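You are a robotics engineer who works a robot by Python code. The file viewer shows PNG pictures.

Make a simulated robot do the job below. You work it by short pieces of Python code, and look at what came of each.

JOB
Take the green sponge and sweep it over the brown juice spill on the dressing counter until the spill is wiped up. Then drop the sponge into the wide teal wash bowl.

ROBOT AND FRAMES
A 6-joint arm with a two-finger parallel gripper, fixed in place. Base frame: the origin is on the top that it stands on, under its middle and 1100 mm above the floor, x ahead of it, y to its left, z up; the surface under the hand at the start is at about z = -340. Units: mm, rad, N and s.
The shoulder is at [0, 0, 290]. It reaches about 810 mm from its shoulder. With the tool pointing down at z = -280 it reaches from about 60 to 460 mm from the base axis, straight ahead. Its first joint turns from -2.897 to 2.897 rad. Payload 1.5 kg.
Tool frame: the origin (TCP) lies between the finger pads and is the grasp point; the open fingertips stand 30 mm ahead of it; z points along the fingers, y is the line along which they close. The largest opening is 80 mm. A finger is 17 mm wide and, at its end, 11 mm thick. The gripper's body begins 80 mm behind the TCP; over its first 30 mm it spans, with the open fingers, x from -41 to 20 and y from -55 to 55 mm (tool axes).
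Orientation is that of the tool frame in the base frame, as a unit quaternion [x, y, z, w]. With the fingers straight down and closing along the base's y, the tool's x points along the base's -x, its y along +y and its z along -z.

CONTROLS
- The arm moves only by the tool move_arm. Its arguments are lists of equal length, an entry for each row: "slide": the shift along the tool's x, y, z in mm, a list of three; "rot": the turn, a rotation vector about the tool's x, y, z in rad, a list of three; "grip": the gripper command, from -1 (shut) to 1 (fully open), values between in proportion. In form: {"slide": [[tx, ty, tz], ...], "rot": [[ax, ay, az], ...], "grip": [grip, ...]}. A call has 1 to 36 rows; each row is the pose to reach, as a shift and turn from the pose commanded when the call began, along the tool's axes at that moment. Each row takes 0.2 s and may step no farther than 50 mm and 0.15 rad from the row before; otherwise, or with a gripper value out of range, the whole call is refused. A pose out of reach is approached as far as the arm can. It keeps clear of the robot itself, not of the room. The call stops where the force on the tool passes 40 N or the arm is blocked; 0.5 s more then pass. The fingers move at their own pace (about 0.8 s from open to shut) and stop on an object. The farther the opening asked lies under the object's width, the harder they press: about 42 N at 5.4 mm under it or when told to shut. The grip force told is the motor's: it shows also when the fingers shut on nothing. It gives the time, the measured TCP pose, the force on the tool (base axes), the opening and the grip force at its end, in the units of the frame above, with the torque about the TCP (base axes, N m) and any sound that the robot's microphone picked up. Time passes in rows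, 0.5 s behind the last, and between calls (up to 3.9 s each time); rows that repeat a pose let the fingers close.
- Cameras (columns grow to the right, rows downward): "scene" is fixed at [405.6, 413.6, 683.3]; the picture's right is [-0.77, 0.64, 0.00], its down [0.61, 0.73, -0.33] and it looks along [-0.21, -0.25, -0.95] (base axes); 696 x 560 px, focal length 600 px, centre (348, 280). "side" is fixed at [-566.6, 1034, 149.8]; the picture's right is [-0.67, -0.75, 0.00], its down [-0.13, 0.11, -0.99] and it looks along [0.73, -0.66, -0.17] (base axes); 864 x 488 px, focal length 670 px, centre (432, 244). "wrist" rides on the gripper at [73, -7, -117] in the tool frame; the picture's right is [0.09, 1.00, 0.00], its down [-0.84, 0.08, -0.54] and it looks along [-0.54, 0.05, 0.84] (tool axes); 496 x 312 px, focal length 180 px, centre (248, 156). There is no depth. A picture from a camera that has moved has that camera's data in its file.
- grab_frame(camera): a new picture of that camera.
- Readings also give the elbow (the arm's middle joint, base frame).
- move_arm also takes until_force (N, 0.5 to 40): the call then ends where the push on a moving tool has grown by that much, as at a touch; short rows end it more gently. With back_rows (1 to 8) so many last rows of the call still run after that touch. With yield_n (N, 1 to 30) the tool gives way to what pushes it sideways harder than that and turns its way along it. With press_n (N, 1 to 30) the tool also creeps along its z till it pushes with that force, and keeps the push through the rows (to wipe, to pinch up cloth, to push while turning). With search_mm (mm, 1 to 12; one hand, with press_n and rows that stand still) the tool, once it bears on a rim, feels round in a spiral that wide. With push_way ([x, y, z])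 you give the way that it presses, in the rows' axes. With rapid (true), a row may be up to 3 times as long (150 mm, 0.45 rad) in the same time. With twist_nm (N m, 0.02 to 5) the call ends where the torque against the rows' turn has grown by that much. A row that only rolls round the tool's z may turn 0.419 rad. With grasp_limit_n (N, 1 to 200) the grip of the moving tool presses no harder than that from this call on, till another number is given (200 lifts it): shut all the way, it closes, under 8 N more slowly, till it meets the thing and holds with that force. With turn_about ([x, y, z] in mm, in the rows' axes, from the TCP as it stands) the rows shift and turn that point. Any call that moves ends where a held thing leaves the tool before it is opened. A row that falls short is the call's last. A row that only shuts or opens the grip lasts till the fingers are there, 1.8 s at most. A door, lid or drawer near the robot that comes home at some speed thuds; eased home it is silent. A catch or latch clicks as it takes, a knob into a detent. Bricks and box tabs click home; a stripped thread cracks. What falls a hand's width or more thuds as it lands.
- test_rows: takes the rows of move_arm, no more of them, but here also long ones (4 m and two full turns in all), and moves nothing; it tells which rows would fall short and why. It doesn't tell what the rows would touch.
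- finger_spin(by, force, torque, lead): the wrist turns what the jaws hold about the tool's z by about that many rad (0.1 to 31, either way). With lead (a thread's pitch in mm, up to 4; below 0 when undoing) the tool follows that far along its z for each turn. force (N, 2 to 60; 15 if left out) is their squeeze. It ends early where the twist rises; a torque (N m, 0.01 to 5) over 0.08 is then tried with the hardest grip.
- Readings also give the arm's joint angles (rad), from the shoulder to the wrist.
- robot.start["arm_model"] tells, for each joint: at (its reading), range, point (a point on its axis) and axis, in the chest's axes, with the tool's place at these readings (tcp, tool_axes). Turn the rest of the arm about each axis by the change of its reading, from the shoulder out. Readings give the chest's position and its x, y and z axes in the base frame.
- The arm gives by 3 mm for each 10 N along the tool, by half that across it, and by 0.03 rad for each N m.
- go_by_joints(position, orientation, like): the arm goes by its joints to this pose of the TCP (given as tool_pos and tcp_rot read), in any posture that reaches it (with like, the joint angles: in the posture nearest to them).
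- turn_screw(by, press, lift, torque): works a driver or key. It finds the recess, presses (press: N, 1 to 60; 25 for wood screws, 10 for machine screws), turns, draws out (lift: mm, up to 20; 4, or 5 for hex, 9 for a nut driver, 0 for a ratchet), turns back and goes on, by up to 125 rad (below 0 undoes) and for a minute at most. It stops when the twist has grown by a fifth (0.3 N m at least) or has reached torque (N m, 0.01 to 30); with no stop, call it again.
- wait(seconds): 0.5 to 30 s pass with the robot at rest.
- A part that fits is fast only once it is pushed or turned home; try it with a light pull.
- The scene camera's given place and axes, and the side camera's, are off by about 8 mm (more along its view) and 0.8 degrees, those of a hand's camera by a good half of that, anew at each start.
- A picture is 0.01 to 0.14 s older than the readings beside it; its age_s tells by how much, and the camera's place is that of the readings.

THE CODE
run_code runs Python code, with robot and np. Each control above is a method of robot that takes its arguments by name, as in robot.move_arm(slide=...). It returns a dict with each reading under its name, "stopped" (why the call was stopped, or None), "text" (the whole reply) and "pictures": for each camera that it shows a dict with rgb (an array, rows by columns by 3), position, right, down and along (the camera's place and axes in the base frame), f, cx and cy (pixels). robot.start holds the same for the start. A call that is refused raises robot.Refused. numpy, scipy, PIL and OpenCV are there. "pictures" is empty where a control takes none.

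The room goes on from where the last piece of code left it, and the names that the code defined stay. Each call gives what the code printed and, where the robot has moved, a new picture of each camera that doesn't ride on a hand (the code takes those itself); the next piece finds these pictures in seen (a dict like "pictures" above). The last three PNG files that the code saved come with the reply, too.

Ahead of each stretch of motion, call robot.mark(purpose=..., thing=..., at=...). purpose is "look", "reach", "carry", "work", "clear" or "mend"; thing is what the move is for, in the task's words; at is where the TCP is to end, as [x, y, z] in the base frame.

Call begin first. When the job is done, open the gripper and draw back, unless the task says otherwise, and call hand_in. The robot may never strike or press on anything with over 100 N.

Request:
begin()

```text
The code runs in /workdir/runs/start0.
time_s: 0.0
tool_pos: [238.3, 36.9, 210.2]
tcp_rot: [0.0, 1.0, 0.001, -0.001]
contact_force: [0.1, 1.1, 0.3]
torque: [0.02, -0.01, 0.03]
width: 80.0
grasp_force: 0.0
joint angles: [-0.159, -0.073, 0.0, 2.342, -0.272, 1.019, -0.113]
elbow: [6.7, -0.2, 589.3]
chest position: [0.6, 0.1, 289.2]
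chest axes: [[1.0, 0.0, 0.0], [0.0, 1.0, 0.0], [0.0, 0.0, 1.0]]
at 0 s; pictures: scene, side
```

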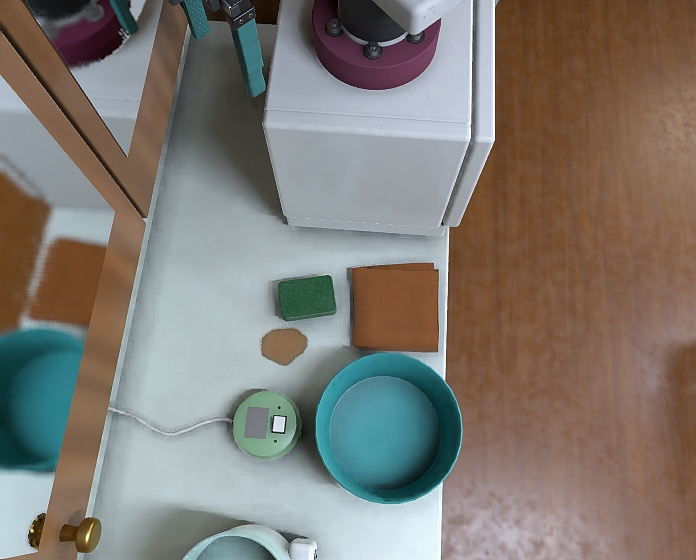

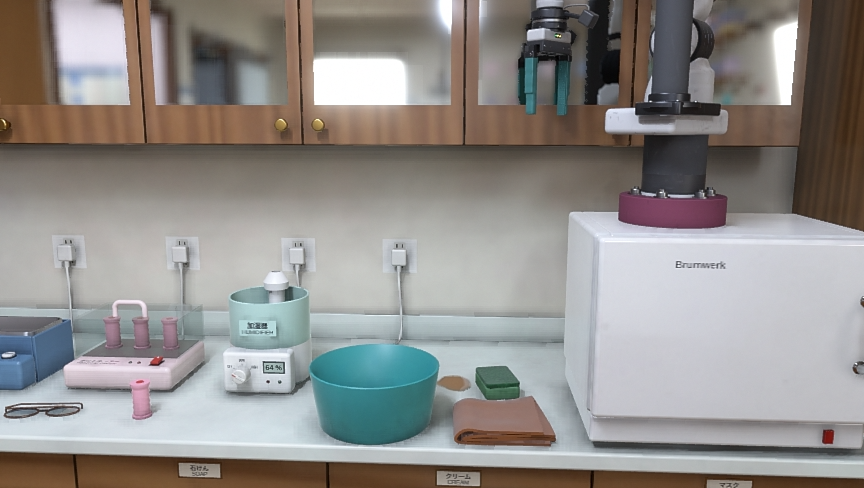

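```python
import numpy as np, cv2
from PIL import Image
s=robot.start
print({k:v for k,v in s.items() if k not in('pictures',)})
for k,p in s['pictures'].items(): print(k,{a:b for a,b in p.items() if a!='rgb'})
w=robot.grab_frame(camera='wrist')
print(w.keys())
p=w['pictures']['wrist']; print({a:b for a,b in p.items() if a!='rgb'})
Image.fromarray(p['rgb']).resize((1488,936),Image.LANCZOS).save('w0.png')
def crop(p,box,sc,name):
    im=Image.fromarray(p['rgb']).crop(box); im=im.resize((im.width*sc,im.height*sc),Image.BICUBIC); im.save(name)
crop(s['pictures']['scene'],(220,240,480,520),4,'sc.png')
crop(s['pictures']['side'],(290,320,590,470),4,'sd.png')
```

```text
{'stopped': None, 'text': 'time_s: 0.0\ntool_pos: [238.3, 36.9, 210.2]\ntcp_rot: [0.0, 1.0, 0.001, -0.001]\ncontact_force: [0.1, 1.1, 0.3]\ntorque: [0.02, -0.01, 0.03]\nwidth: 80.0\ngrasp_force: 0.0\njoint angles: [-0.159, -0.073, 0.0, 2.342, -0.272, 1.019, -0.113]\nelbow: [6.7, -0.2, 589.3]\nchest position: [0.6, 0.1, 289.2]\nchest axes: [[1.0, 0.0, 0.0], [0.0, 1.0, 0.0], [0.0, 0.0, 1.0]]', 'time_s': 0.0, 'tool_pos': [238.3, 36.9, 210.2], 'tcp_rot': [0.0, 1.0, 0.001, -0.001], 'contact_force': [0.1, 1.1, 0.3], 'torque': [0.02, -0.01, 0.03], 'width': 80.0, 'grasp_force': 0.0, 'joint angles': [-0.159, -0.073, 0.0, 2.342, -0.272, 1.019, -0.113], 'elbow': [6.7, -0.2, 589.3], 'chest position': [0.6, 0.1, 289.2], 'chest axes': [[1.0, 0.0, 0.0], [0.0, 1.0, 0.0], [0.0, 0.0, 1.0]], 'arm_model': {'at': [-0.15917, -0.07313, 0.0, 2.34188, -0.27262, 1.0198, -0.11362], 'range': [[-2.86234, 2.86234], [-1.46608, 2.05949], [0.0, 0.0], [0.03491, 2.56563], [-2.86234, 2.86234], [-2.86234, 2.86234], [-3.00197, 3.00197]], 'point': [[0.0, 0.0, -100.0], [0.0, 0.0, 0.0], [-6.5, -1.0, 89.8], [7.9, 1.3, 301.4], [94.7, 15.2, 266.8], [238.7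, 38.3, 144.4], [238.7, 38.3, 74.4]], 'axis': [[0.0, 0.0, -1.0], [-0.1585, 0.9874, 0.0], [0.0, 0.0, 0.0], [-0.1585, 0.9874, 0.0], [0.7564, 0.1214, -0.6428], [0.0982, 0.8604, -0.5001], [-0.0001, 0.0001, -1.0]], 'slides': [False, False, False, False, False, False, False], 'tcp': [238.7, 38.3, -80.6], 'tool_axes': [[-1.0, 0.0, 0.0001], [0.0, 1.0, 0.0001], [-0.0001, 0.0001, -1.0]]}}
scene {'position': array([405.6, 413.6, 683.3]), 'right': array([-0.7673,  0.6413,  0.    ]), 'down': array([ 0.6064,  0.7255, -0.3256]), 'along': array([-0.2088, -0.2498, -0.9455]), 'f': 600.5, 'cx': 348.0, 'cy': 280.0, 'age_s': 0.115}
wrist {'position': array([165.3,  32.5, 325.9]), 'right': array([-0.0921,  0.9958,  0.0011]), 'down': array([0.837 , 0.0768, 0.5418]), 'along': array([ 0.5394,  0.0509, -0.8405]), 'f': 180.3, 'cx': 248.0, 'cy': 156.0, 'age_s': 0.099}
side {'position': array([-566.6, 1034. ,  149.8]), 'right': array([-0.6661, -0.7459,  0.    ]), 'down': array([-0.1284,  0.1147, -0.9851]), 'along': array([ 0.7347, -0.6562, -0.1722]), 'f': 670.4, 'cx': 432.0, 'cy': 244.0, 'age_s': 0.123}
dict_keys(['stopped', 'text', 'taken', 'pictures'])
{'position': array([165.3,  32.5, 325.9]), 'right': array([-0.0921,  0.9958,  0.0011]), 'down': array([0.837 , 0.0768, 0.5418]), 'along': array([ 0.5394,  0.0509, -0.8405]), 'f': 180.3, 'cx': 248.0, 'cy': 156.0, 'age_s': 0.099}
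at 0 s; pictures: w0.png, sc.png, sd.png
```

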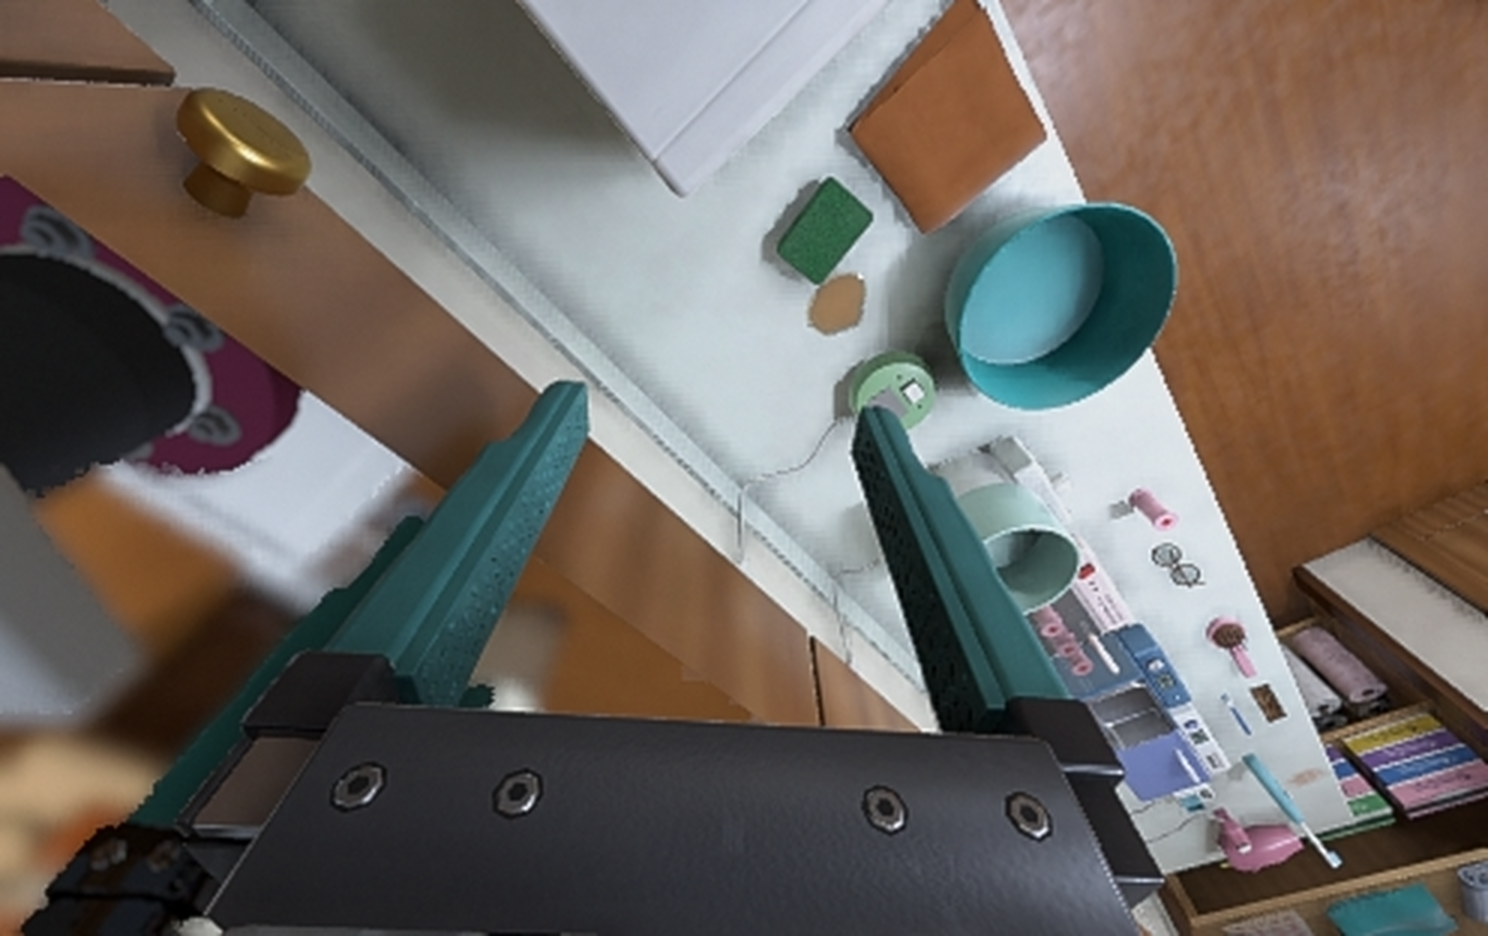

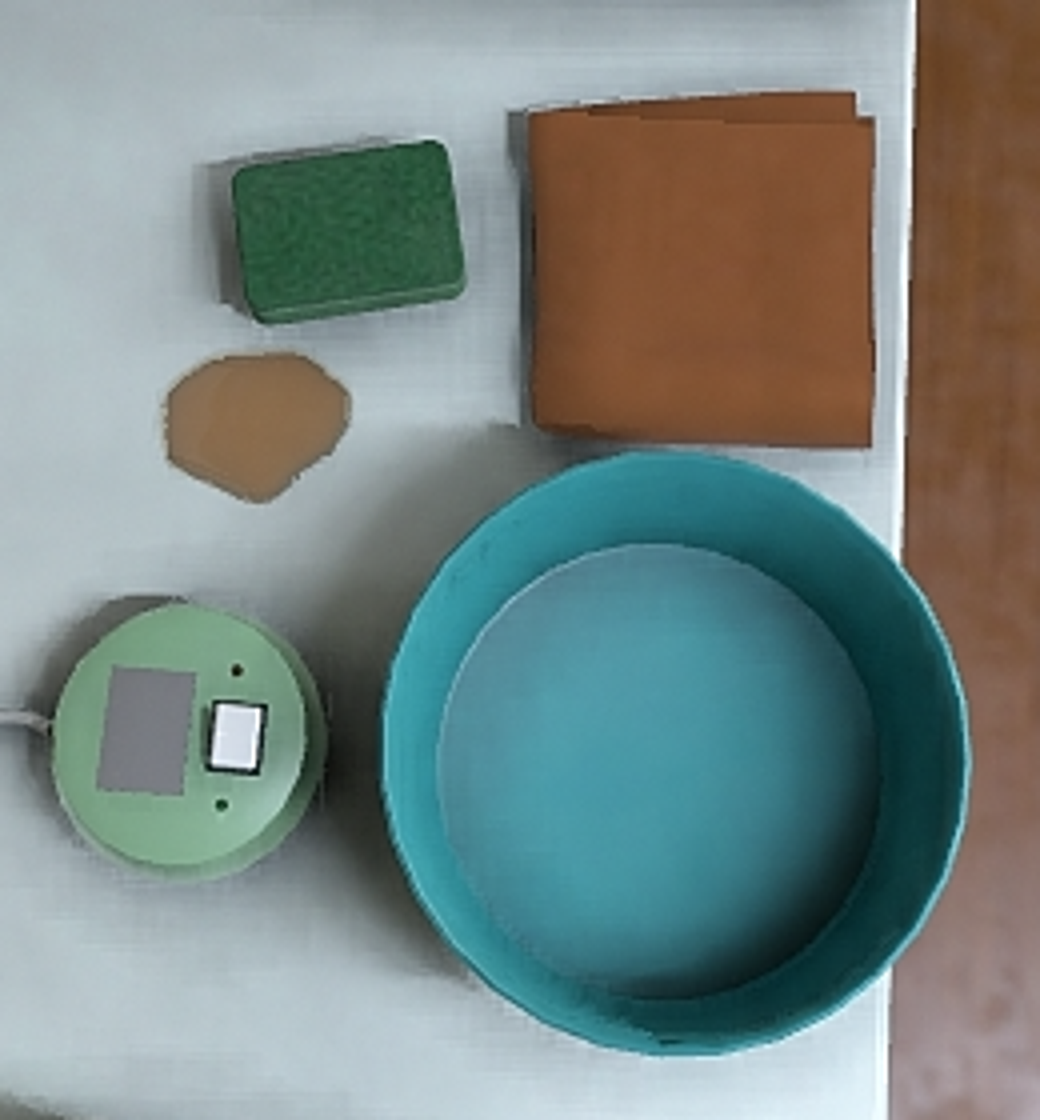

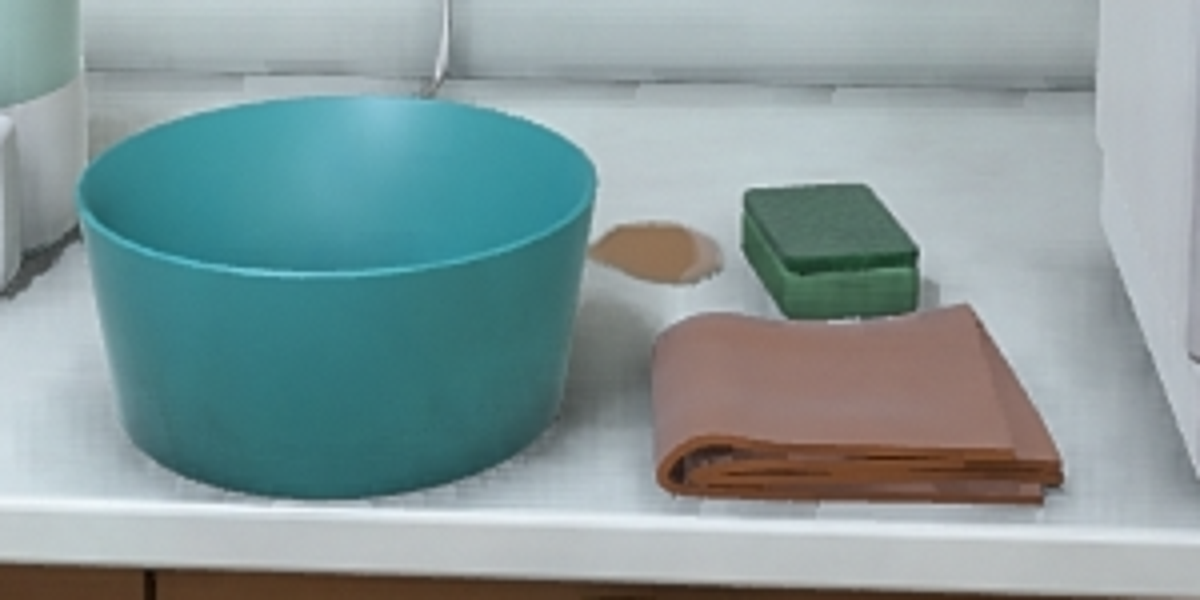

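```python
P0=dict(s['pictures']); P0['wrist']=p
def ray(p,u,v):
    d=p['along']+p['right']*(u-p['cx'])/p['f']+p['down']*(v-p['cy'])/p['f']
    return np.array(p['position'],float),d/np.linalg.norm(d)
def onz(p,u,v,z):
    o,d=ray(p,u,v); return o+d*(z-o[2])/d[2]
def proj(p,X):
    d=np.array(X,float)-p['position']; z=d@p['along']
    return np.array([p['cx']+p['f']*(d@p['right'])/z,p['cy']+p['f']*(d@p['down'])/z])
def tri(*rs):
    A=np.zeros((3,3));b=np.zeros(3)
    for o,d in rs:
        M=np.eye(3)-np.outer(d,d);A+=M;b+=M@o
    X=np.linalg.solve(A,b)
    return X.round(1),[round(float(np.linalg.norm(np.cross(X-o,d))),1) for o,d in rs]
np.set_printoptions(suppress=True,precision=3)
sc=lambda x,y:(220+x/4,240+y/4)
sd=lambda x,y:(290+x/4,320+y/4)
wr=lambda x,y:(x/3,y/3)
S,D,W=P0['scene'],P0['side'],P0['wrist']
pts={'spill':((257,420),(655,252),(837,304)),
'sp_top_c':((348,224),(830,222),(826,229)),
'sp_A(farback,box)':((228,167),(866,183),(775,247)),
'sp_B(front,box)':((444,137),(922,254),(831,174)),
'sp_C(front,away)':((468,281),(783,261),(876,217)),
'sp_D(back,away)':((251,312),(742,188),(820,286)),
}
for k,(a,b,c) in pts.items():
    print(k,tri(ray(S,*sc(*a)),ray(D,*sd(*b))),tri(ray(S,*sc(*a)),ray(W,*wr(*c))),tri(ray(S,*sc(*a)),ray(D,*sd(*b)),ray(W,*wr(*c))))
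    print('   ',onz(S,*sc(*a),-340 if k=='spill' else -310),onz(W,*wr(*c),-340 if k=='spill' else -310))
print('box top corners',onz(S,264,123,0),onz(S,470,140,0),onz(S,494,140,0),onz(W,*wr(683,196),0))
print('box bottom',onz(S,288,225,-335),onz(S,443,235,-335))
print('bowl rim',[onz(S,*sc(*a),-235) for a in [(382,750),(970,760),(670,452),(680,1056)]])
print('bowl side',tri(ray(S,*sc(676,754)),ray(D,*sd(338,185))))
print('green thing',[onz(S,*sc(*a),-310) for a in [(52,740),(328,740),(190,603),(190,882)]])
print('cloth',[onz(S,*sc(*a),-320) for a in [(530,112),(535,430),(870,445),(872,118)]])
print('cabinet',tri(ray(S,146,219),ray(D,465,146),ray(W,*wr(815,637))),tri(ray(S,146,219),ray(D,465,146)))
print('knob',tri(ray(S,88,535),ray(D,318,124)))
```

```text
spill (array([ 341.7,  163.1, -348.5]), [1.6, 1.6]) (array([ 342.3,  164.1, -336.2]), [1.0, 1.0]) (array([ 343. ,  164.1, -347.1]), [2.9, 1.7, 3.3])
    [ 341.219  163.863 -340.   ] [ 344.132  164.295 -340.   ]
sp_top_c (array([ 259.2,  126.7, -318.6]), [1.3, 1.3]) (array([ 258.3,  129.9, -307.6]), [2.0, 2.0]) (array([ 258.2,  129.6, -316.5]), [3.3, 1.3, 2.8])
    [ 259.595  128.099 -310.   ] [ 256.942  131.4   -310.   ]
sp_A(farback,box) (array([ 283.8,   72.8, -318.7]), [2.0, 2.0]) (array([ 281.9,   76.7, -307. ]), [2.5, 2.5]) (array([ 282.4,   76. , -316.8]), [4.0, 1.6, 3.0])
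    [ 283.531   74.076 -310.   ] [ 280.371   78.37  -310.   ]
sp_B(front,box) (array([ 202.5,  123.6, -318.2]), [2.7, 2.7]) (array([ 203.9,  126.2, -302.1]), [0.0, 0.0]) (array([ 203. ,  125.8, -316.6]), [4.1, 2.1, 3.0])
    [ 202.294  123.845 -310.   ] [ 204.326  127.382 -310.   ]
sp_C(front,away) (array([ 236.5,  181.6, -316.5]), [2.3, 2.3]) (array([ 238.3,  182.1, -303.5]), [1.3, 1.3]) (array([ 237.9,  182.5, -315.4]), [3.7, 1.9, 3.2])
    [ 236.043  181.255 -310.   ] [ 240.165  182.948 -310.   ]
sp_D(back,away) (array([ 315.7,  130.7, -316.4]), [0.3, 0.3]) (array([ 316.4,  134. , -304.4]), [0.2, 0.2]) (array([ 316.2,  133. , -314.4]), [1.9, 2.4, 3.5])
    [ 316.097  132.326 -310.   ] [ 317.539  135.084 -310.   ]
box top corners [199.102  -6.677   0.   ] [  7.949 186.784   0.   ] [-16.148 206.924   0.   ] [203.037   3.215   0.   ]
box bottom [ 196.893   -9.349 -335.   ] [  -9.669  189.496 -335.   ]
bowl rim [array([ 389.192,  318.406, -235.   ]), array([ 223.492,  461.627, -235.   ]), array([ 232.625,  302.275, -235.   ]), array([ 374.387,  470.13 , -235.   ])]
bowl side (array([ 303.8,  388.4, -248.5]), [1.3, 1.3])
green thing [array([ 487.623,  222.111, -310.   ]), array([ 402.11 ,  293.582, -310.   ]), array([ 411.427,  214.095, -310.   ]), array([ 478.271,  301.551, -310.   ])]
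cloth [array([ 163.409,  136.337, -320.   ]), array([ 254.422,  247.992, -320.   ]), array([ 149.497,  344.135, -320.   ]), array([  48.605,  235.989, -320.   ])]
cabinet (array([398.6,  87.3, 120.1]), [5.7, 8.4, 8.8]) (array([399.7,  79. , 113. ]), [2.7, 2.7])
knob (array([590.3, 305.4, 155.3]), [1.6, 1.6])
at 0 s; pictures: none, as the robot has not moved
```

```python
from scipy.spatial.transform import Rotation as Rot
def Rdown(yaw):
    return Rot.from_euler('z',yaw).as_matrix()@np.diag([-1.,1,-1])
cur={'p':np.array(s['tool_pos']),'R':Rot.from_quat(s['tcp_rot']).as_matrix()}
def rows(poses,grip,base=None):
    b=base or cur
    sl=[(b['R'].T@(np.array(p,float)-b['p'])).tolist() for p,R in poses]
    ro=[Rot.from_matrix(b['R'].T@R).as_rotvec().tolist() for p,R in poses]
    g=list(grip) if hasattr(grip,'__len__') else [grip]*len(poses)
    return dict(slide=sl,rot=ro,grip=[float(x) for x in g])
def sync(r):
    cur['p']=np.array(r['tool_pos']);cur['R']=Rot.from_quat(r['tcp_rot']).as_matrix()
def ss(t): t=np.clip(t,0,1); return t*t*(3-2*t)
yaw=np.radians(-31.5)
R1=Rdown(yaw)
t=robot.test_rows(**rows([((258,129,-200),R1),((258,129,-305),R1),((342,164,-308),R1),((400,128,-308),R1),((310,205,-308),R1),((330,180,-170),R1),((304,387,-170),R1),((304,387,-230),R1),((304,387,-260),R1),((290,370,-270),R1)],1))
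print(t['text'])
print('cabinet edge',[onz(S,u,v,115) for u,v in [(188,22),(146,219),(78,556)]])
print('counter front',[onz(S,u,v,-343) for u,v in [(449,230),(441,556)]])
# outline of spill and sponge from the scene camera
def mask_hsv(p,lo,hi):
    h=cv2.cvtColor(p['rgb'],cv2.COLOR_RGB2HSV); return cv2.inRange(h,np.array(lo),np.array(hi))
def comp(m,uv):
    n,l=cv2.connectedComponents(m); k=l[int(uv[1]),int(uv[0])]; return (l==k).astype(np.uint8) if k else None
def outline(p,m,z):
    c=max(cv2.findContours(m,cv2.RETR_EXTERNAL,cv2.CHAIN_APPROX_NONE)[0],key=len)[:,0]
    return np.array([onz(p,u+.5,v+.5,z)[:2] for u,v in c],np.float32)
o=outline(S,comp(mask_hsv(S,(50,90,20),(85,255,255)),(306,296)),-313); print(cv2.minAreaRect(o))
spill=outline(S,comp(mask_hsv(S,(5,50,20),(30,255,255)),(284,345)),-343); print(cv2.minAreaRect(spill))
q=(spill-[342,164])@R1[:2,:2]; print(q.min(0),q.max(0))
crop(D,(480,0,780,240),4,'sd.png')
```

```text
would fall short: row 9 (row 9: joint 2 at its end (1 is at the shoulder); short by 13.0 mm and 0.0 rad; another posture of the arm reaches the last pose)
cabinet edge [array([ 218.737, -103.04 ,  115.   ]), array([397.945,  77.748, 115.   ]), array([620.906, 307.38 , 115.   ])]
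counter front [array([ -28.377,  187.479, -343.   ]), array([ 359.755,  585.068, -343.   ])]
((261.09246826171875, 129.75466918945312), (71.01487731933594, 94.88166046142578), 58.740501403808594)
((341.49700927734375, 160.8936767578125), (65.54131317138672, 73.31118774414062), 23.7582950592041)
[-38.804 -30.858] [40.165 33.153]
at 0 s; pictures: scene, side, sd.png
```

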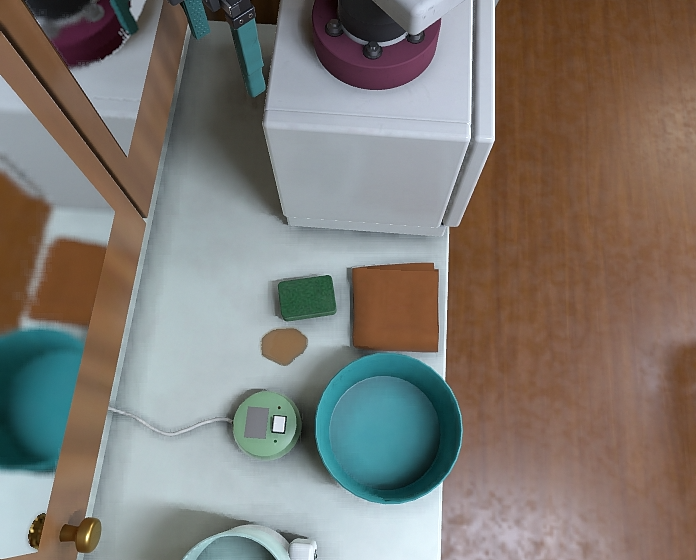

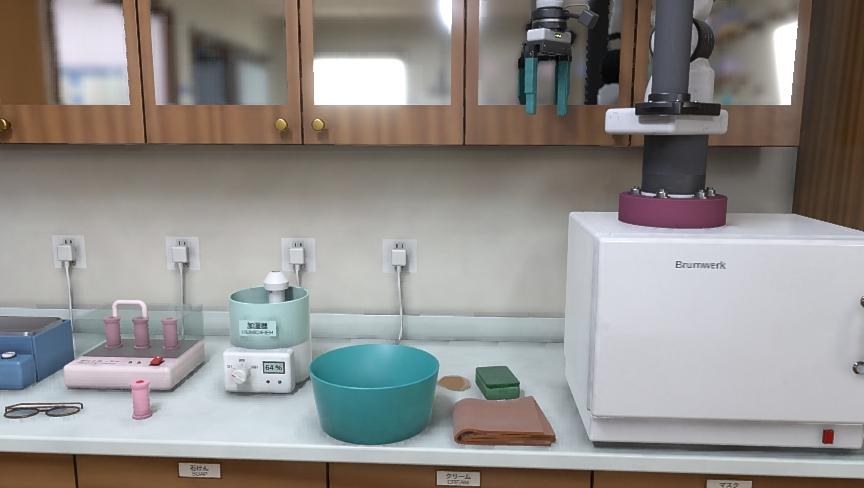

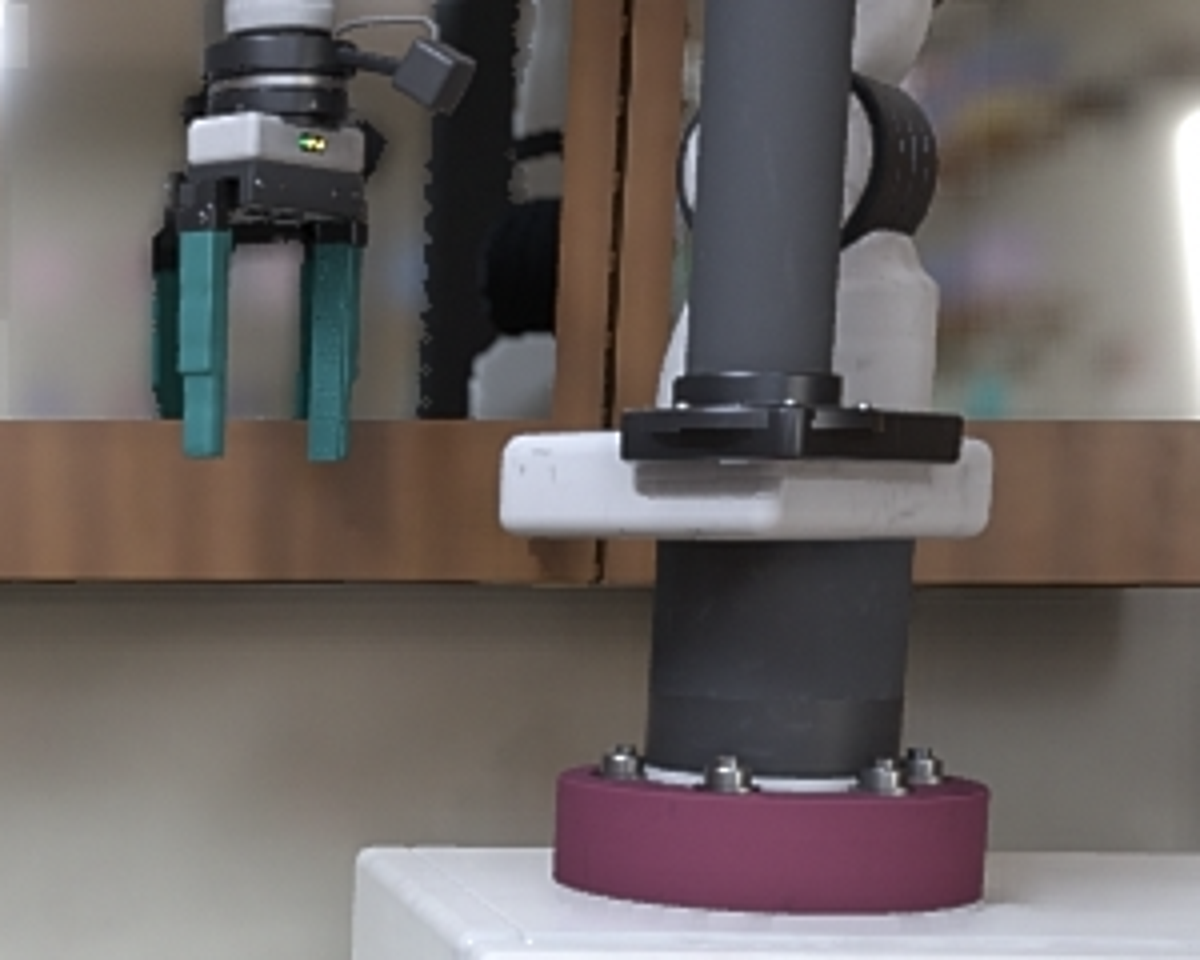

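```python
from scipy.optimize import least_squares
am=s['arm_model']
def fk(q):
    R=np.eye(3);t=np.zeros(3);pts=[]
    for i in range(7):
        a=np.array(am['axis'][i]);pt=np.array(am['point'][i]);pts.append(R@pt+t)
        if np.linalg.norm(a)>0:
            Ri=Rot.from_rotvec(a/np.linalg.norm(a)*(q[i]-am['at'][i])).as_matrix()
            t=R@(pt-Ri@pt)+t;R=R@Ri
    return np.array(pts)+[0,0,290],R@np.array(am['tcp'])+t+[0,0,290],R@np.array(am['tool_axes']).T
def ik(p,R,q0):
    def f(q):
        _,t,Rr=fk(q);return np.r_[t-p,300*Rot.from_matrix(Rr@R.T).as_rotvec(),q[2]]
    return least_squares(f,q0).x
nb=np.array([-0.714,0.70,0]);na=np.array([0.70,0.714,0])
cab=lambda X:(np.array(X)-[398,78,0])@nb
p0=cur['p'].copy();p1=np.array([258.5,129.5,-225.])
N=15
path=[]
for i in range(1,N+1):
    t=i/N
    xy=p0[:2]+(p1[:2]-p0[:2])*ss(t/0.7); z=p0[2]+(p1[2]-p0[2])*ss(t)
    path.append((np.r_[xy,z],Rdown(yaw*ss(t/0.75))))
q=np.array(am['at'])
for P,R in path+[(np.array(x,float),R1) for x in [(258,129,-303),(342,164,-305),(400,128,-305),(330,180,-170),(304,387,-170)]]:
    q=ik(P,R,q);pt,_,_=fk(q)
    print(P.round(0),q.round(2),'cab',cab(pt[3:]).round(0),'z',pt[3:,2].round(0),'box',(pt[5]@na-137).round(0))
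print(robot.test_rows(**rows(path,1))['text'])
```

```text
[239.  39. 205.] [-0.16 -0.06 -0.    2.35 -0.27  1.   -0.09] cab [223. 171.  87.  87.] z [591. 555. 430. 360.] box 58.0
[240.  46. 189.] [-0.19 -0.02  0.    2.37 -0.24  0.92 -0.01] cab [215. 167.  90.  90.] z [590. 548. 414. 344.] box 64.0
[242.  55. 165.] [-0.22  0.06  0.    2.4  -0.21  0.8   0.11] cab [204. 160.  95.  95.] z [588. 537. 390. 320.] box 72.0
[245.  67. 134.] [-0.27  0.17  0.    2.41 -0.17  0.65  0.26] cab [189. 152. 102. 102.] z [581. 520. 359. 289.] box 82.0
[248.  80.  97.] [-0.31  0.31 -0.    2.42 -0.12  0.48  0.42] cab [174. 144. 109. 109.] z [567. 497. 322. 252.] box 93.0
[251.  93.  57.] [-0.36  0.47 -0.    2.4  -0.08  0.31  0.58] cab [160. 138. 116. 116.] z [544. 465. 282. 212.] box 105.0
[253. 105.  14.] [-0.39  0.64 -0.    2.35 -0.04  0.17  0.73] cab [150. 133. 123. 123.] z [512. 428. 239. 169.] box 116.0
[256. 116. -29.] [-0.43  0.81  0.    2.28 -0.01  0.05  0.85] cab [144. 131. 128. 128.] z [474. 386. 196. 126.] box 125.0
[257. 124. -72.] [-0.45  0.97 -0.    2.2   0.01 -0.04  0.95] cab [140. 131. 133. 133.] z [434. 343. 153.  83.] box 132.0
[ 258.  129. -112.] [-0.46  1.12  0.    2.11  0.02 -0.1   1.02] cab [137. 130. 135. 135.] z [394. 303. 113.  43.] box 136.0
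[ 258.  130. -149.] [-0.46  1.24  0.    2.02  0.04 -0.14  1.05] cab [134. 128. 136. 136.] z [358. 265.  76.   6.] box 136.0
[ 258.  130. -180.] [-0.46  1.35 -0.    1.93  0.04 -0.16  1.06] cab [132. 127. 136. 136.] z [327. 234.  45. -25.] box 136.0
[ 258.  130. -204.] [-0.46  1.43 -0.    1.86  0.04 -0.17  1.06] cab [132. 126. 136. 136.] z [302. 209.  21. -49.] box 136.0
[ 258.  130. -219.] [-0.46  1.48 -0.    1.81  0.04 -0.17  1.06] cab [132. 126. 136. 136.] z [287. 194.   6. -64.] box 136.0
[ 258.  130. -225.] [-0.46  1.5   0.    1.79  0.04 -0.17  1.06] cab [132. 126. 136. 136.] z [281. 188.  -0. -70.] box 136.0
[ 258.  129. -303.] [-0.46  1.76 -0.    1.49  0.03 -0.12  1.05] cab [136. 129. 136. 136.] z [ 204.  111.  -78. -148.] box 136.0
[ 342.  164. -305.] [-0.45  1.83 -0.    1.07 -0.07  0.28  0.93] cab [133. 116. 100. 100.] z [ 184.  105.  -80. -150.] box 220.0
[ 400.  128. -305.] [-0.31  1.92  0.    0.77 -0.13  0.52  0.73] cab [103.  72.  34.  34.] z [ 159.   92.  -80. -150.] box 234.0
[ 330.  180. -170.] [-0.5   1.35 -0.    1.62 -0.05  0.19  1.  ] cab [142. 129. 120. 120.] z [326. 243.  55. -15.] box 223.0
[ 304.  387. -170.] [-0.91  1.57 -0.    0.93 -0.19  0.75  1.26] cab [262. 271. 283. 283.] z [261. 207.  55. -15.] box 352.0
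every row is in reach
at 0 s; pictures: scene, side
```

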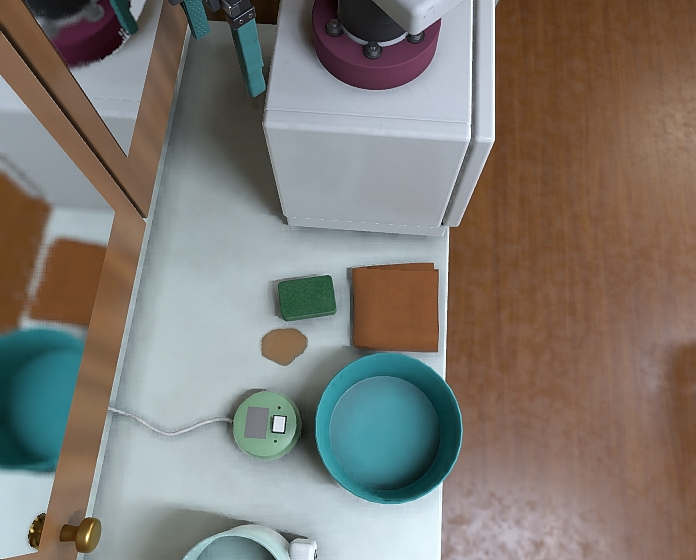

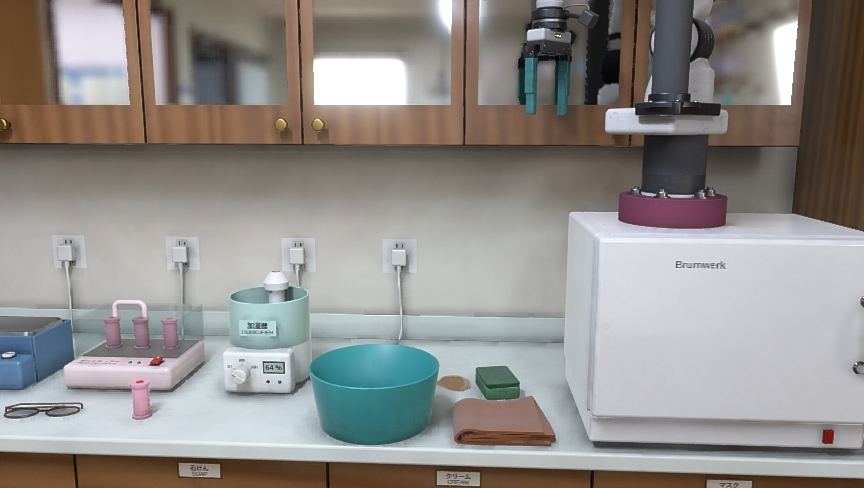

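```python
def go(poses,grip,**kw):
    r=robot.move_arm(**rows(poses,grip),**kw)
    if r['stopped'] or any(k in kw for k in('press_n','until_force','yield_n')): sync(r)
    else: cur['p']=np.array(poses[-1][0],float);cur['R']=poses[-1][1]
    print(r['text']);return r
def wshot(name='w.png'):
    p=robot.grab_frame(camera='wrist')['pictures']['wrist']
    Image.fromarray(p['rgb']).resize((1488,936),Image.BICUBIC).save(name);return p
robot.mark(purpose='reach',thing='green sponge',at=[258.5,129.5,-225])
r=go(path,1)
W1=wshot()
print({a:b for a,b in W1.items() if a!='rgb'})
```

```text
time_s: 3.5
tool_pos: [261.8, 130.8, -226.5]
tcp_rot: [0.27, 0.963, -0.002, -0.001]
contact_force: [0.1, -0.1, 0.4]
torque: [-0.01, 0.01, 0.0]
width: 80.0
grasp_force: 0.0
joint angles: [-0.466, 1.504, 0.0, 1.778, 0.056, -0.161, 1.038]
elbow: [267.5, 131.6, 278.0]
joints allow a turn about the tool's z of: [1.92, -4.014]
chest position: [0.6, 0.1, 289.2]
chest axes: [[1.0, 0.0, 0.0], [0.0, 1.0, 0.0], [0.0, 0.0, 1.0]]
{'position': array([ 194.8,  164.9, -110.1]), 'right': array([ 0.44 ,  0.898, -0.003]), 'down': array([ 0.756, -0.368,  0.541]), 'along': array([ 0.485, -0.24 , -0.841]), 'f': 180.3, 'cx': 248.0, 'cy': 156.0, 'age_s': 0.114}
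at 3 s; pictures: scene, side, w.png
```

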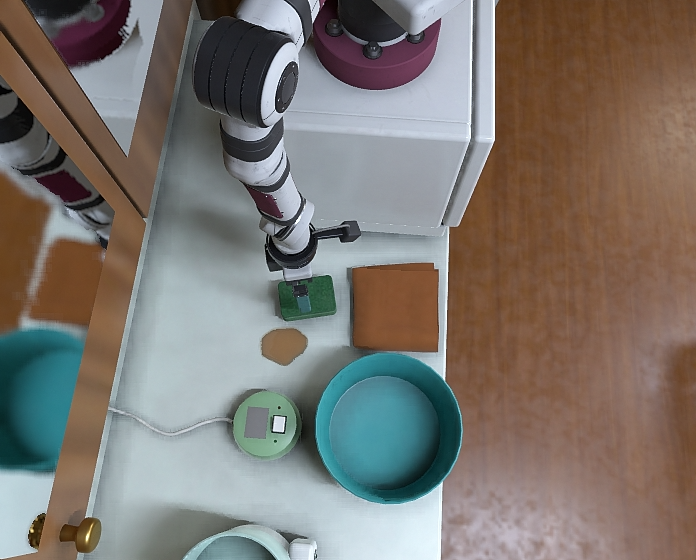

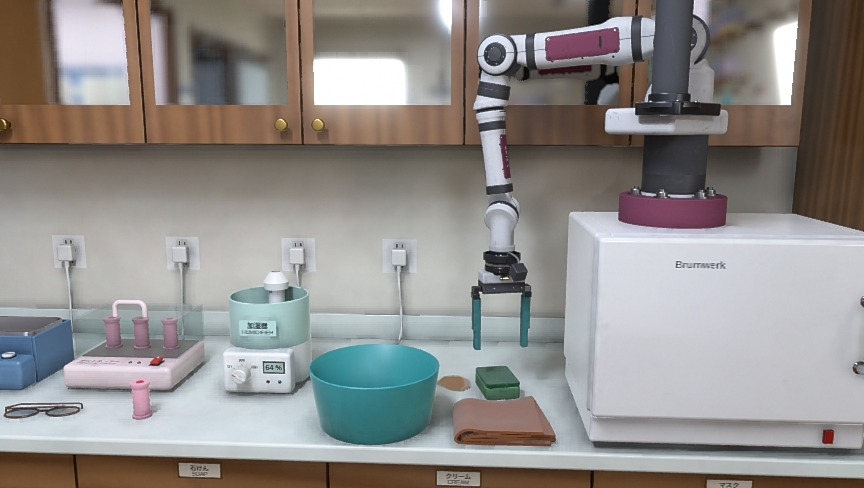

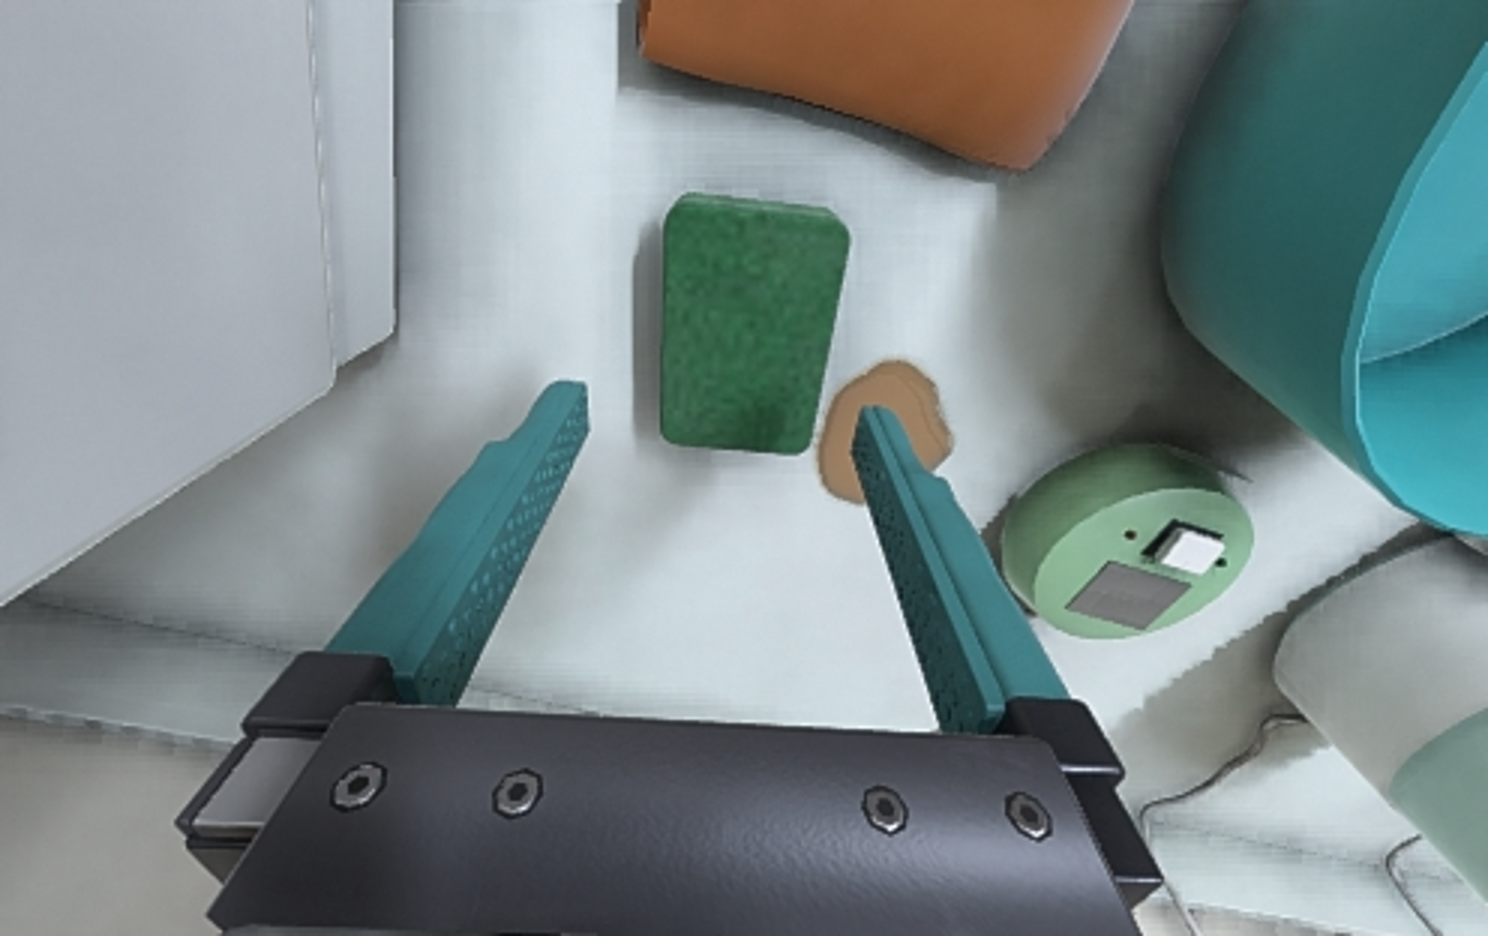

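```python
W1=wshot(); print(W1['position'])
tp=np.array(r['tool_pos']);Rm=Rot.from_quat(r['tcp_rot']).as_matrix()
for y in(-40,40):
    for x in (8.5,-8.5):
        X=tp+Rm@[x,y,30];print(x,y,'wrist',proj(W1,X)*3,'side',proj(D,X),'scene',proj(S,X))
for z in(-305,-310,-315):
    o=outline(W1,comp(mask_hsv(W1,(50,90,20),(85,255,255)),(250,110)),z); print(z,cv2.minAreaRect(o))
w1={'sp_A(farback,box)':(660,443),'sp_B(front,box)':(664,205),'sp_C(front,away)':(853,222),'sp_D(back,away)':(808,457),'spill':(882,432)}
for k,v in w1.items():
    a,b,c=pts[k]
    print(k,tri(ray(W1,*wr(*v)),ray(W,*wr(*c))),tri(ray(W1,*wr(*v)),ray(S,*sc(*a))),tri(ray(W1,*wr(*v)),ray(D,*sd(*b))),onz(W1,*wr(*v),-312))
crop(seen['side'],(440,300,560,410),9,'sd.png')
crop(seen['scene'],(250,240,370,370),8,'sc.png')
```

```text
[ 194.8  164.9 -110.1]
8.5 -40 wrist [606.717 377.678] side [517.987 344.439] scene [306.924 264.93 ]
-8.5 -40 wrist [609.231 428.917] side [515.281 341.661] scene [296.812 266.356]
8.5 40 wrist [877.489 400.457] side [476.964 347.095] scene [313.178 310.583]
-8.5 40 wrist [865.354 449.254] side [474.759 344.251] scene [302.808 312.085]
-305 ((257.8422546386719, 133.9900360107422), (61.61618423461914, 90.8675537109375), 58.008033752441406)
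-310 ((259.45953369140625, 133.19708251953125), (63.19689178466797, 93.1987075805664), 58.008018493652344)
-315 ((261.0768127441406, 132.40411376953125), (64.7776107788086, 95.52983856201172), 58.00804901123047)
sp_A(farback,box) (array([ 282.4,   79.4, -312.4]), [1.8, 1.8]) (array([ 283.9,   76.8, -311.8]), [3.2, 3.2]) (array([ 285.5,   76.3, -318.8]), [1.7, 1.7]) [ 283.885   80.226 -312.   ]
sp_B(front,box) (array([ 204.7,  128.4, -317.1]), [0.1, 0.1]) (array([ 204.5,  130.3, -295.2]), [2.2, 2.2]) (array([ 203.9,  127.5, -318.5]), [1.0, 1.0]) [ 204.38   129.336 -312.   ]
sp_C(front,away) (array([ 241.8,  187.1, -329.7]), [0.8, 0.8]) (array([ 236.4,  183.4, -304. ]), [1.0, 1.0]) (array([ 237.6,  184.8, -316.4]), [0.9, 0.9]) [ 237.438  184.937 -312.   ]
sp_D(back,away) (array([ 317.7,  135.1, -310.7]), [0.1, 0.1]) (array([ 316.1,  134.3, -307.6]), [1.3, 1.3]) (array([ 317.4,  133. , -315.1]), [2.9, 2.9]) [ 318.382  134.899 -312.   ]
spill (array([ 349.3,  168.3, -358.5]), [0.4, 0.4]) (array([ 340.2,  166. , -341.6]), [2.6, 2.6]) (array([ 340.7,  167.8, -346.6]), [1.4, 1.4]) [ 320.588  167.953 -312.   ]
at 3 s; pictures: w.png, sd.png, sc.png
```

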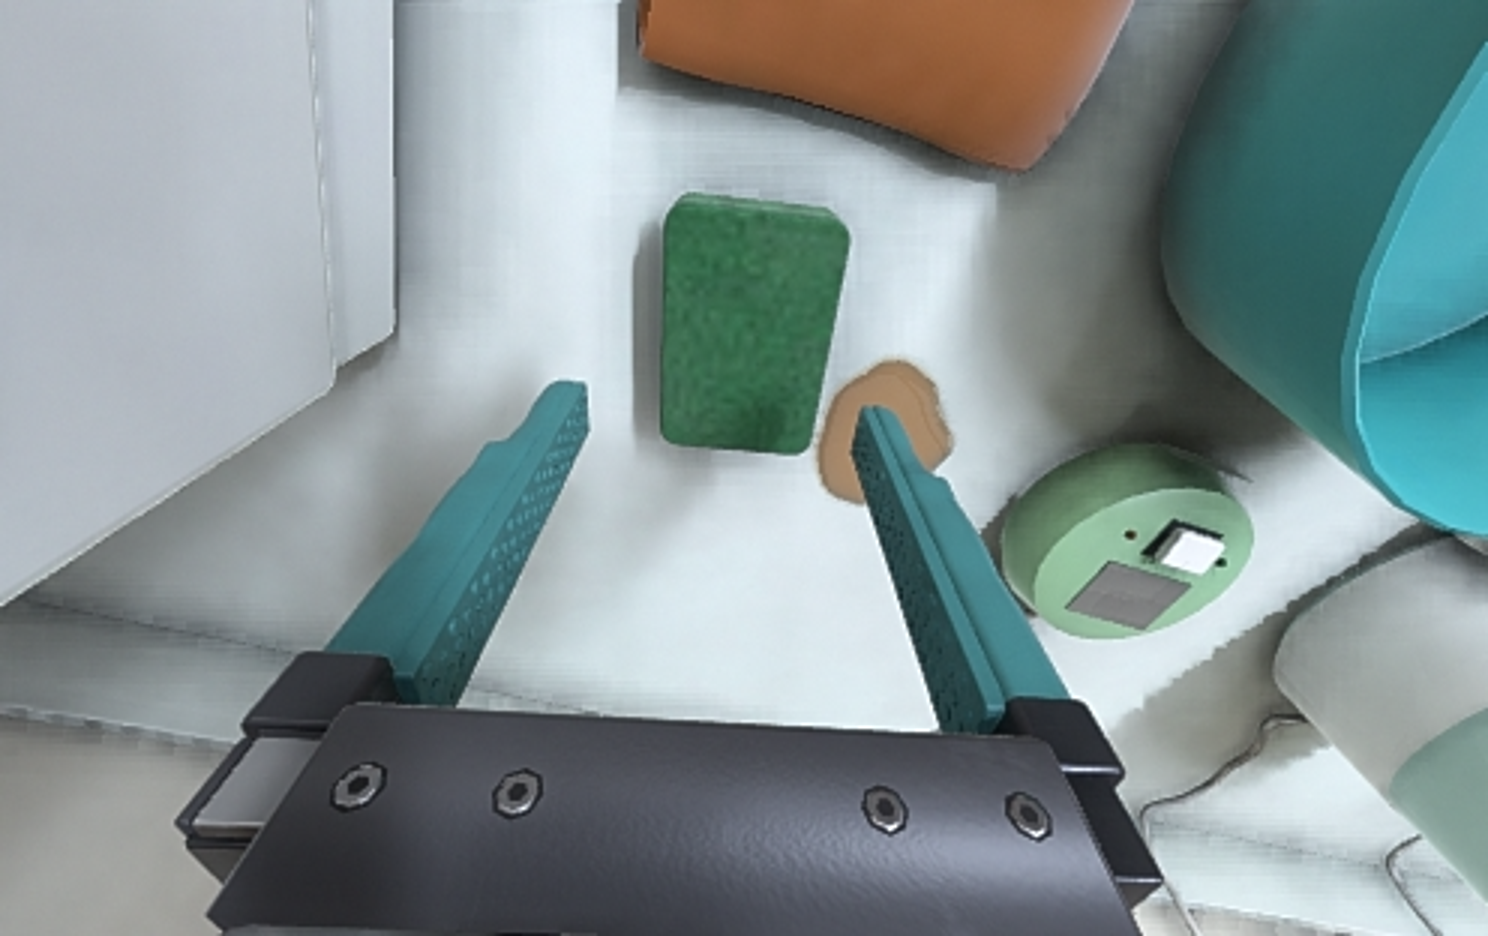

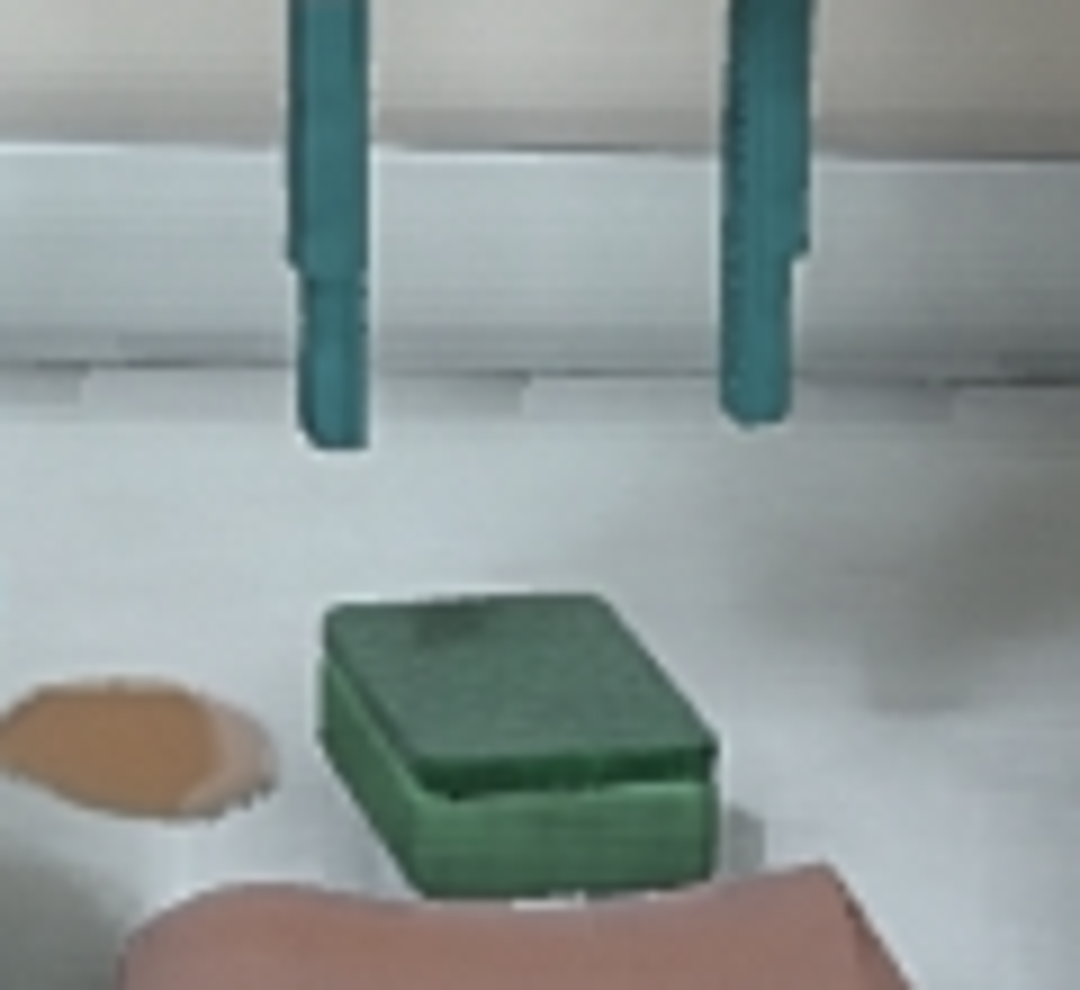

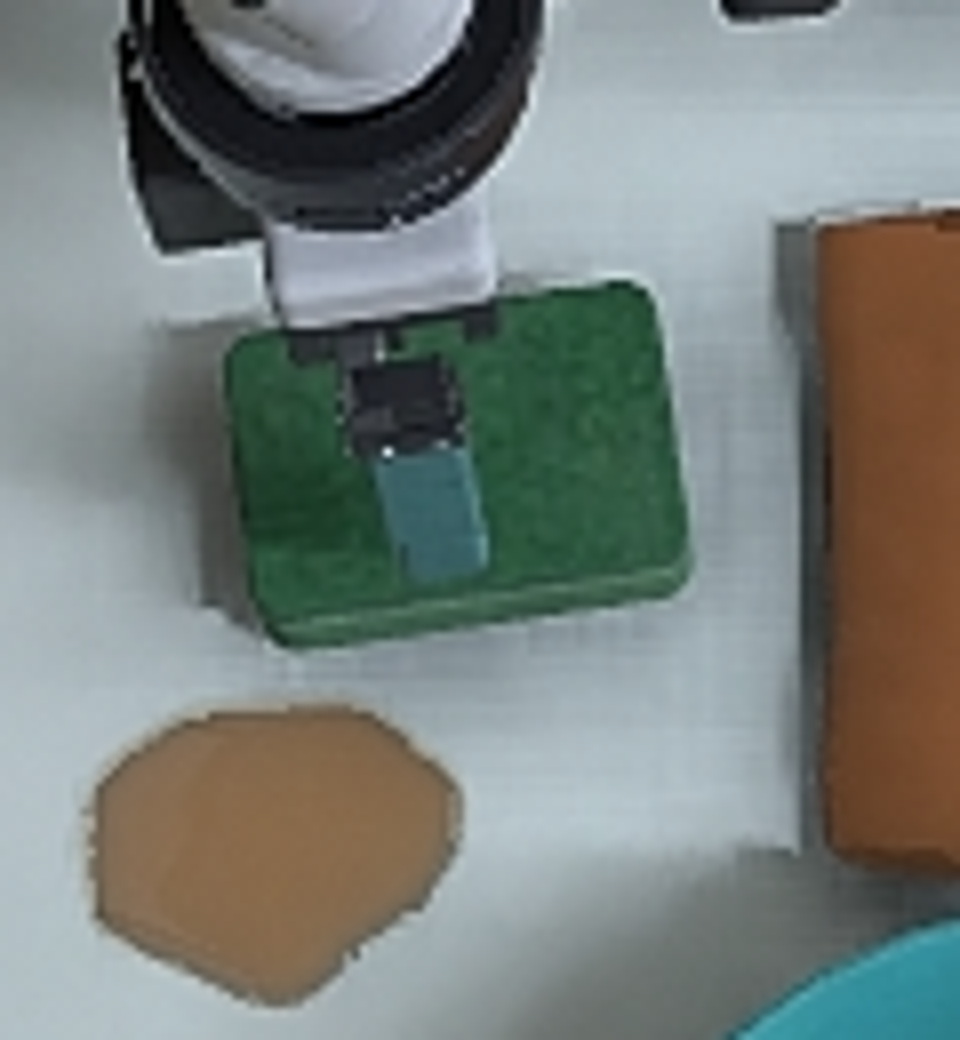

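```python
cur['p']=np.array(r['tool_pos']);cur['R']=R1
p0=cur['p'].copy();pg=np.array([262.5,137.3,-301.])
robot.mark(purpose='reach',thing='green sponge',at=pg.tolist())
N=6
path=[(np.r_[p0[:2]+(pg[:2]-p0[:2])*ss(i/N/0.45),p0[2]+(pg[2]-p0[2])*ss(i/N)],R1) for i in range(1,N+1)]
r=go(path+[path[-1]],[1]*N+[-1],grasp_limit_n=18)
W2=wshot()
crop(robot.grab_frame(camera='side')['pictures']['side'],(440,300,560,410),9,'sd.png')
```

```text
time_s: 8.7
tool_pos: [260.5, 137.3, -299.8]
tcp_rot: [0.269, 0.963, -0.002, 0.0]
contact_force: [0.9, 0.5, 1.2]
torque: [-0.01, -0.02, 0.01]
width: 31.3
grasp_force: 11.5
joint angles: [-0.485, 1.752, 0.0, 1.478, 0.052, -0.099, 1.03]
elbow: [258.4, 136.1, 205.9]
joints allow a turn about the tool's z of: [2.094, -4.014]
chest position: [0.6, 0.1, 289.2]
chest axes: [[1.0, 0.0, 0.0], [0.0, 1.0, 0.0], [0.0, 0.0, 1.0]]
at 9 s; pictures: scene, side, w.png, sd.png
```

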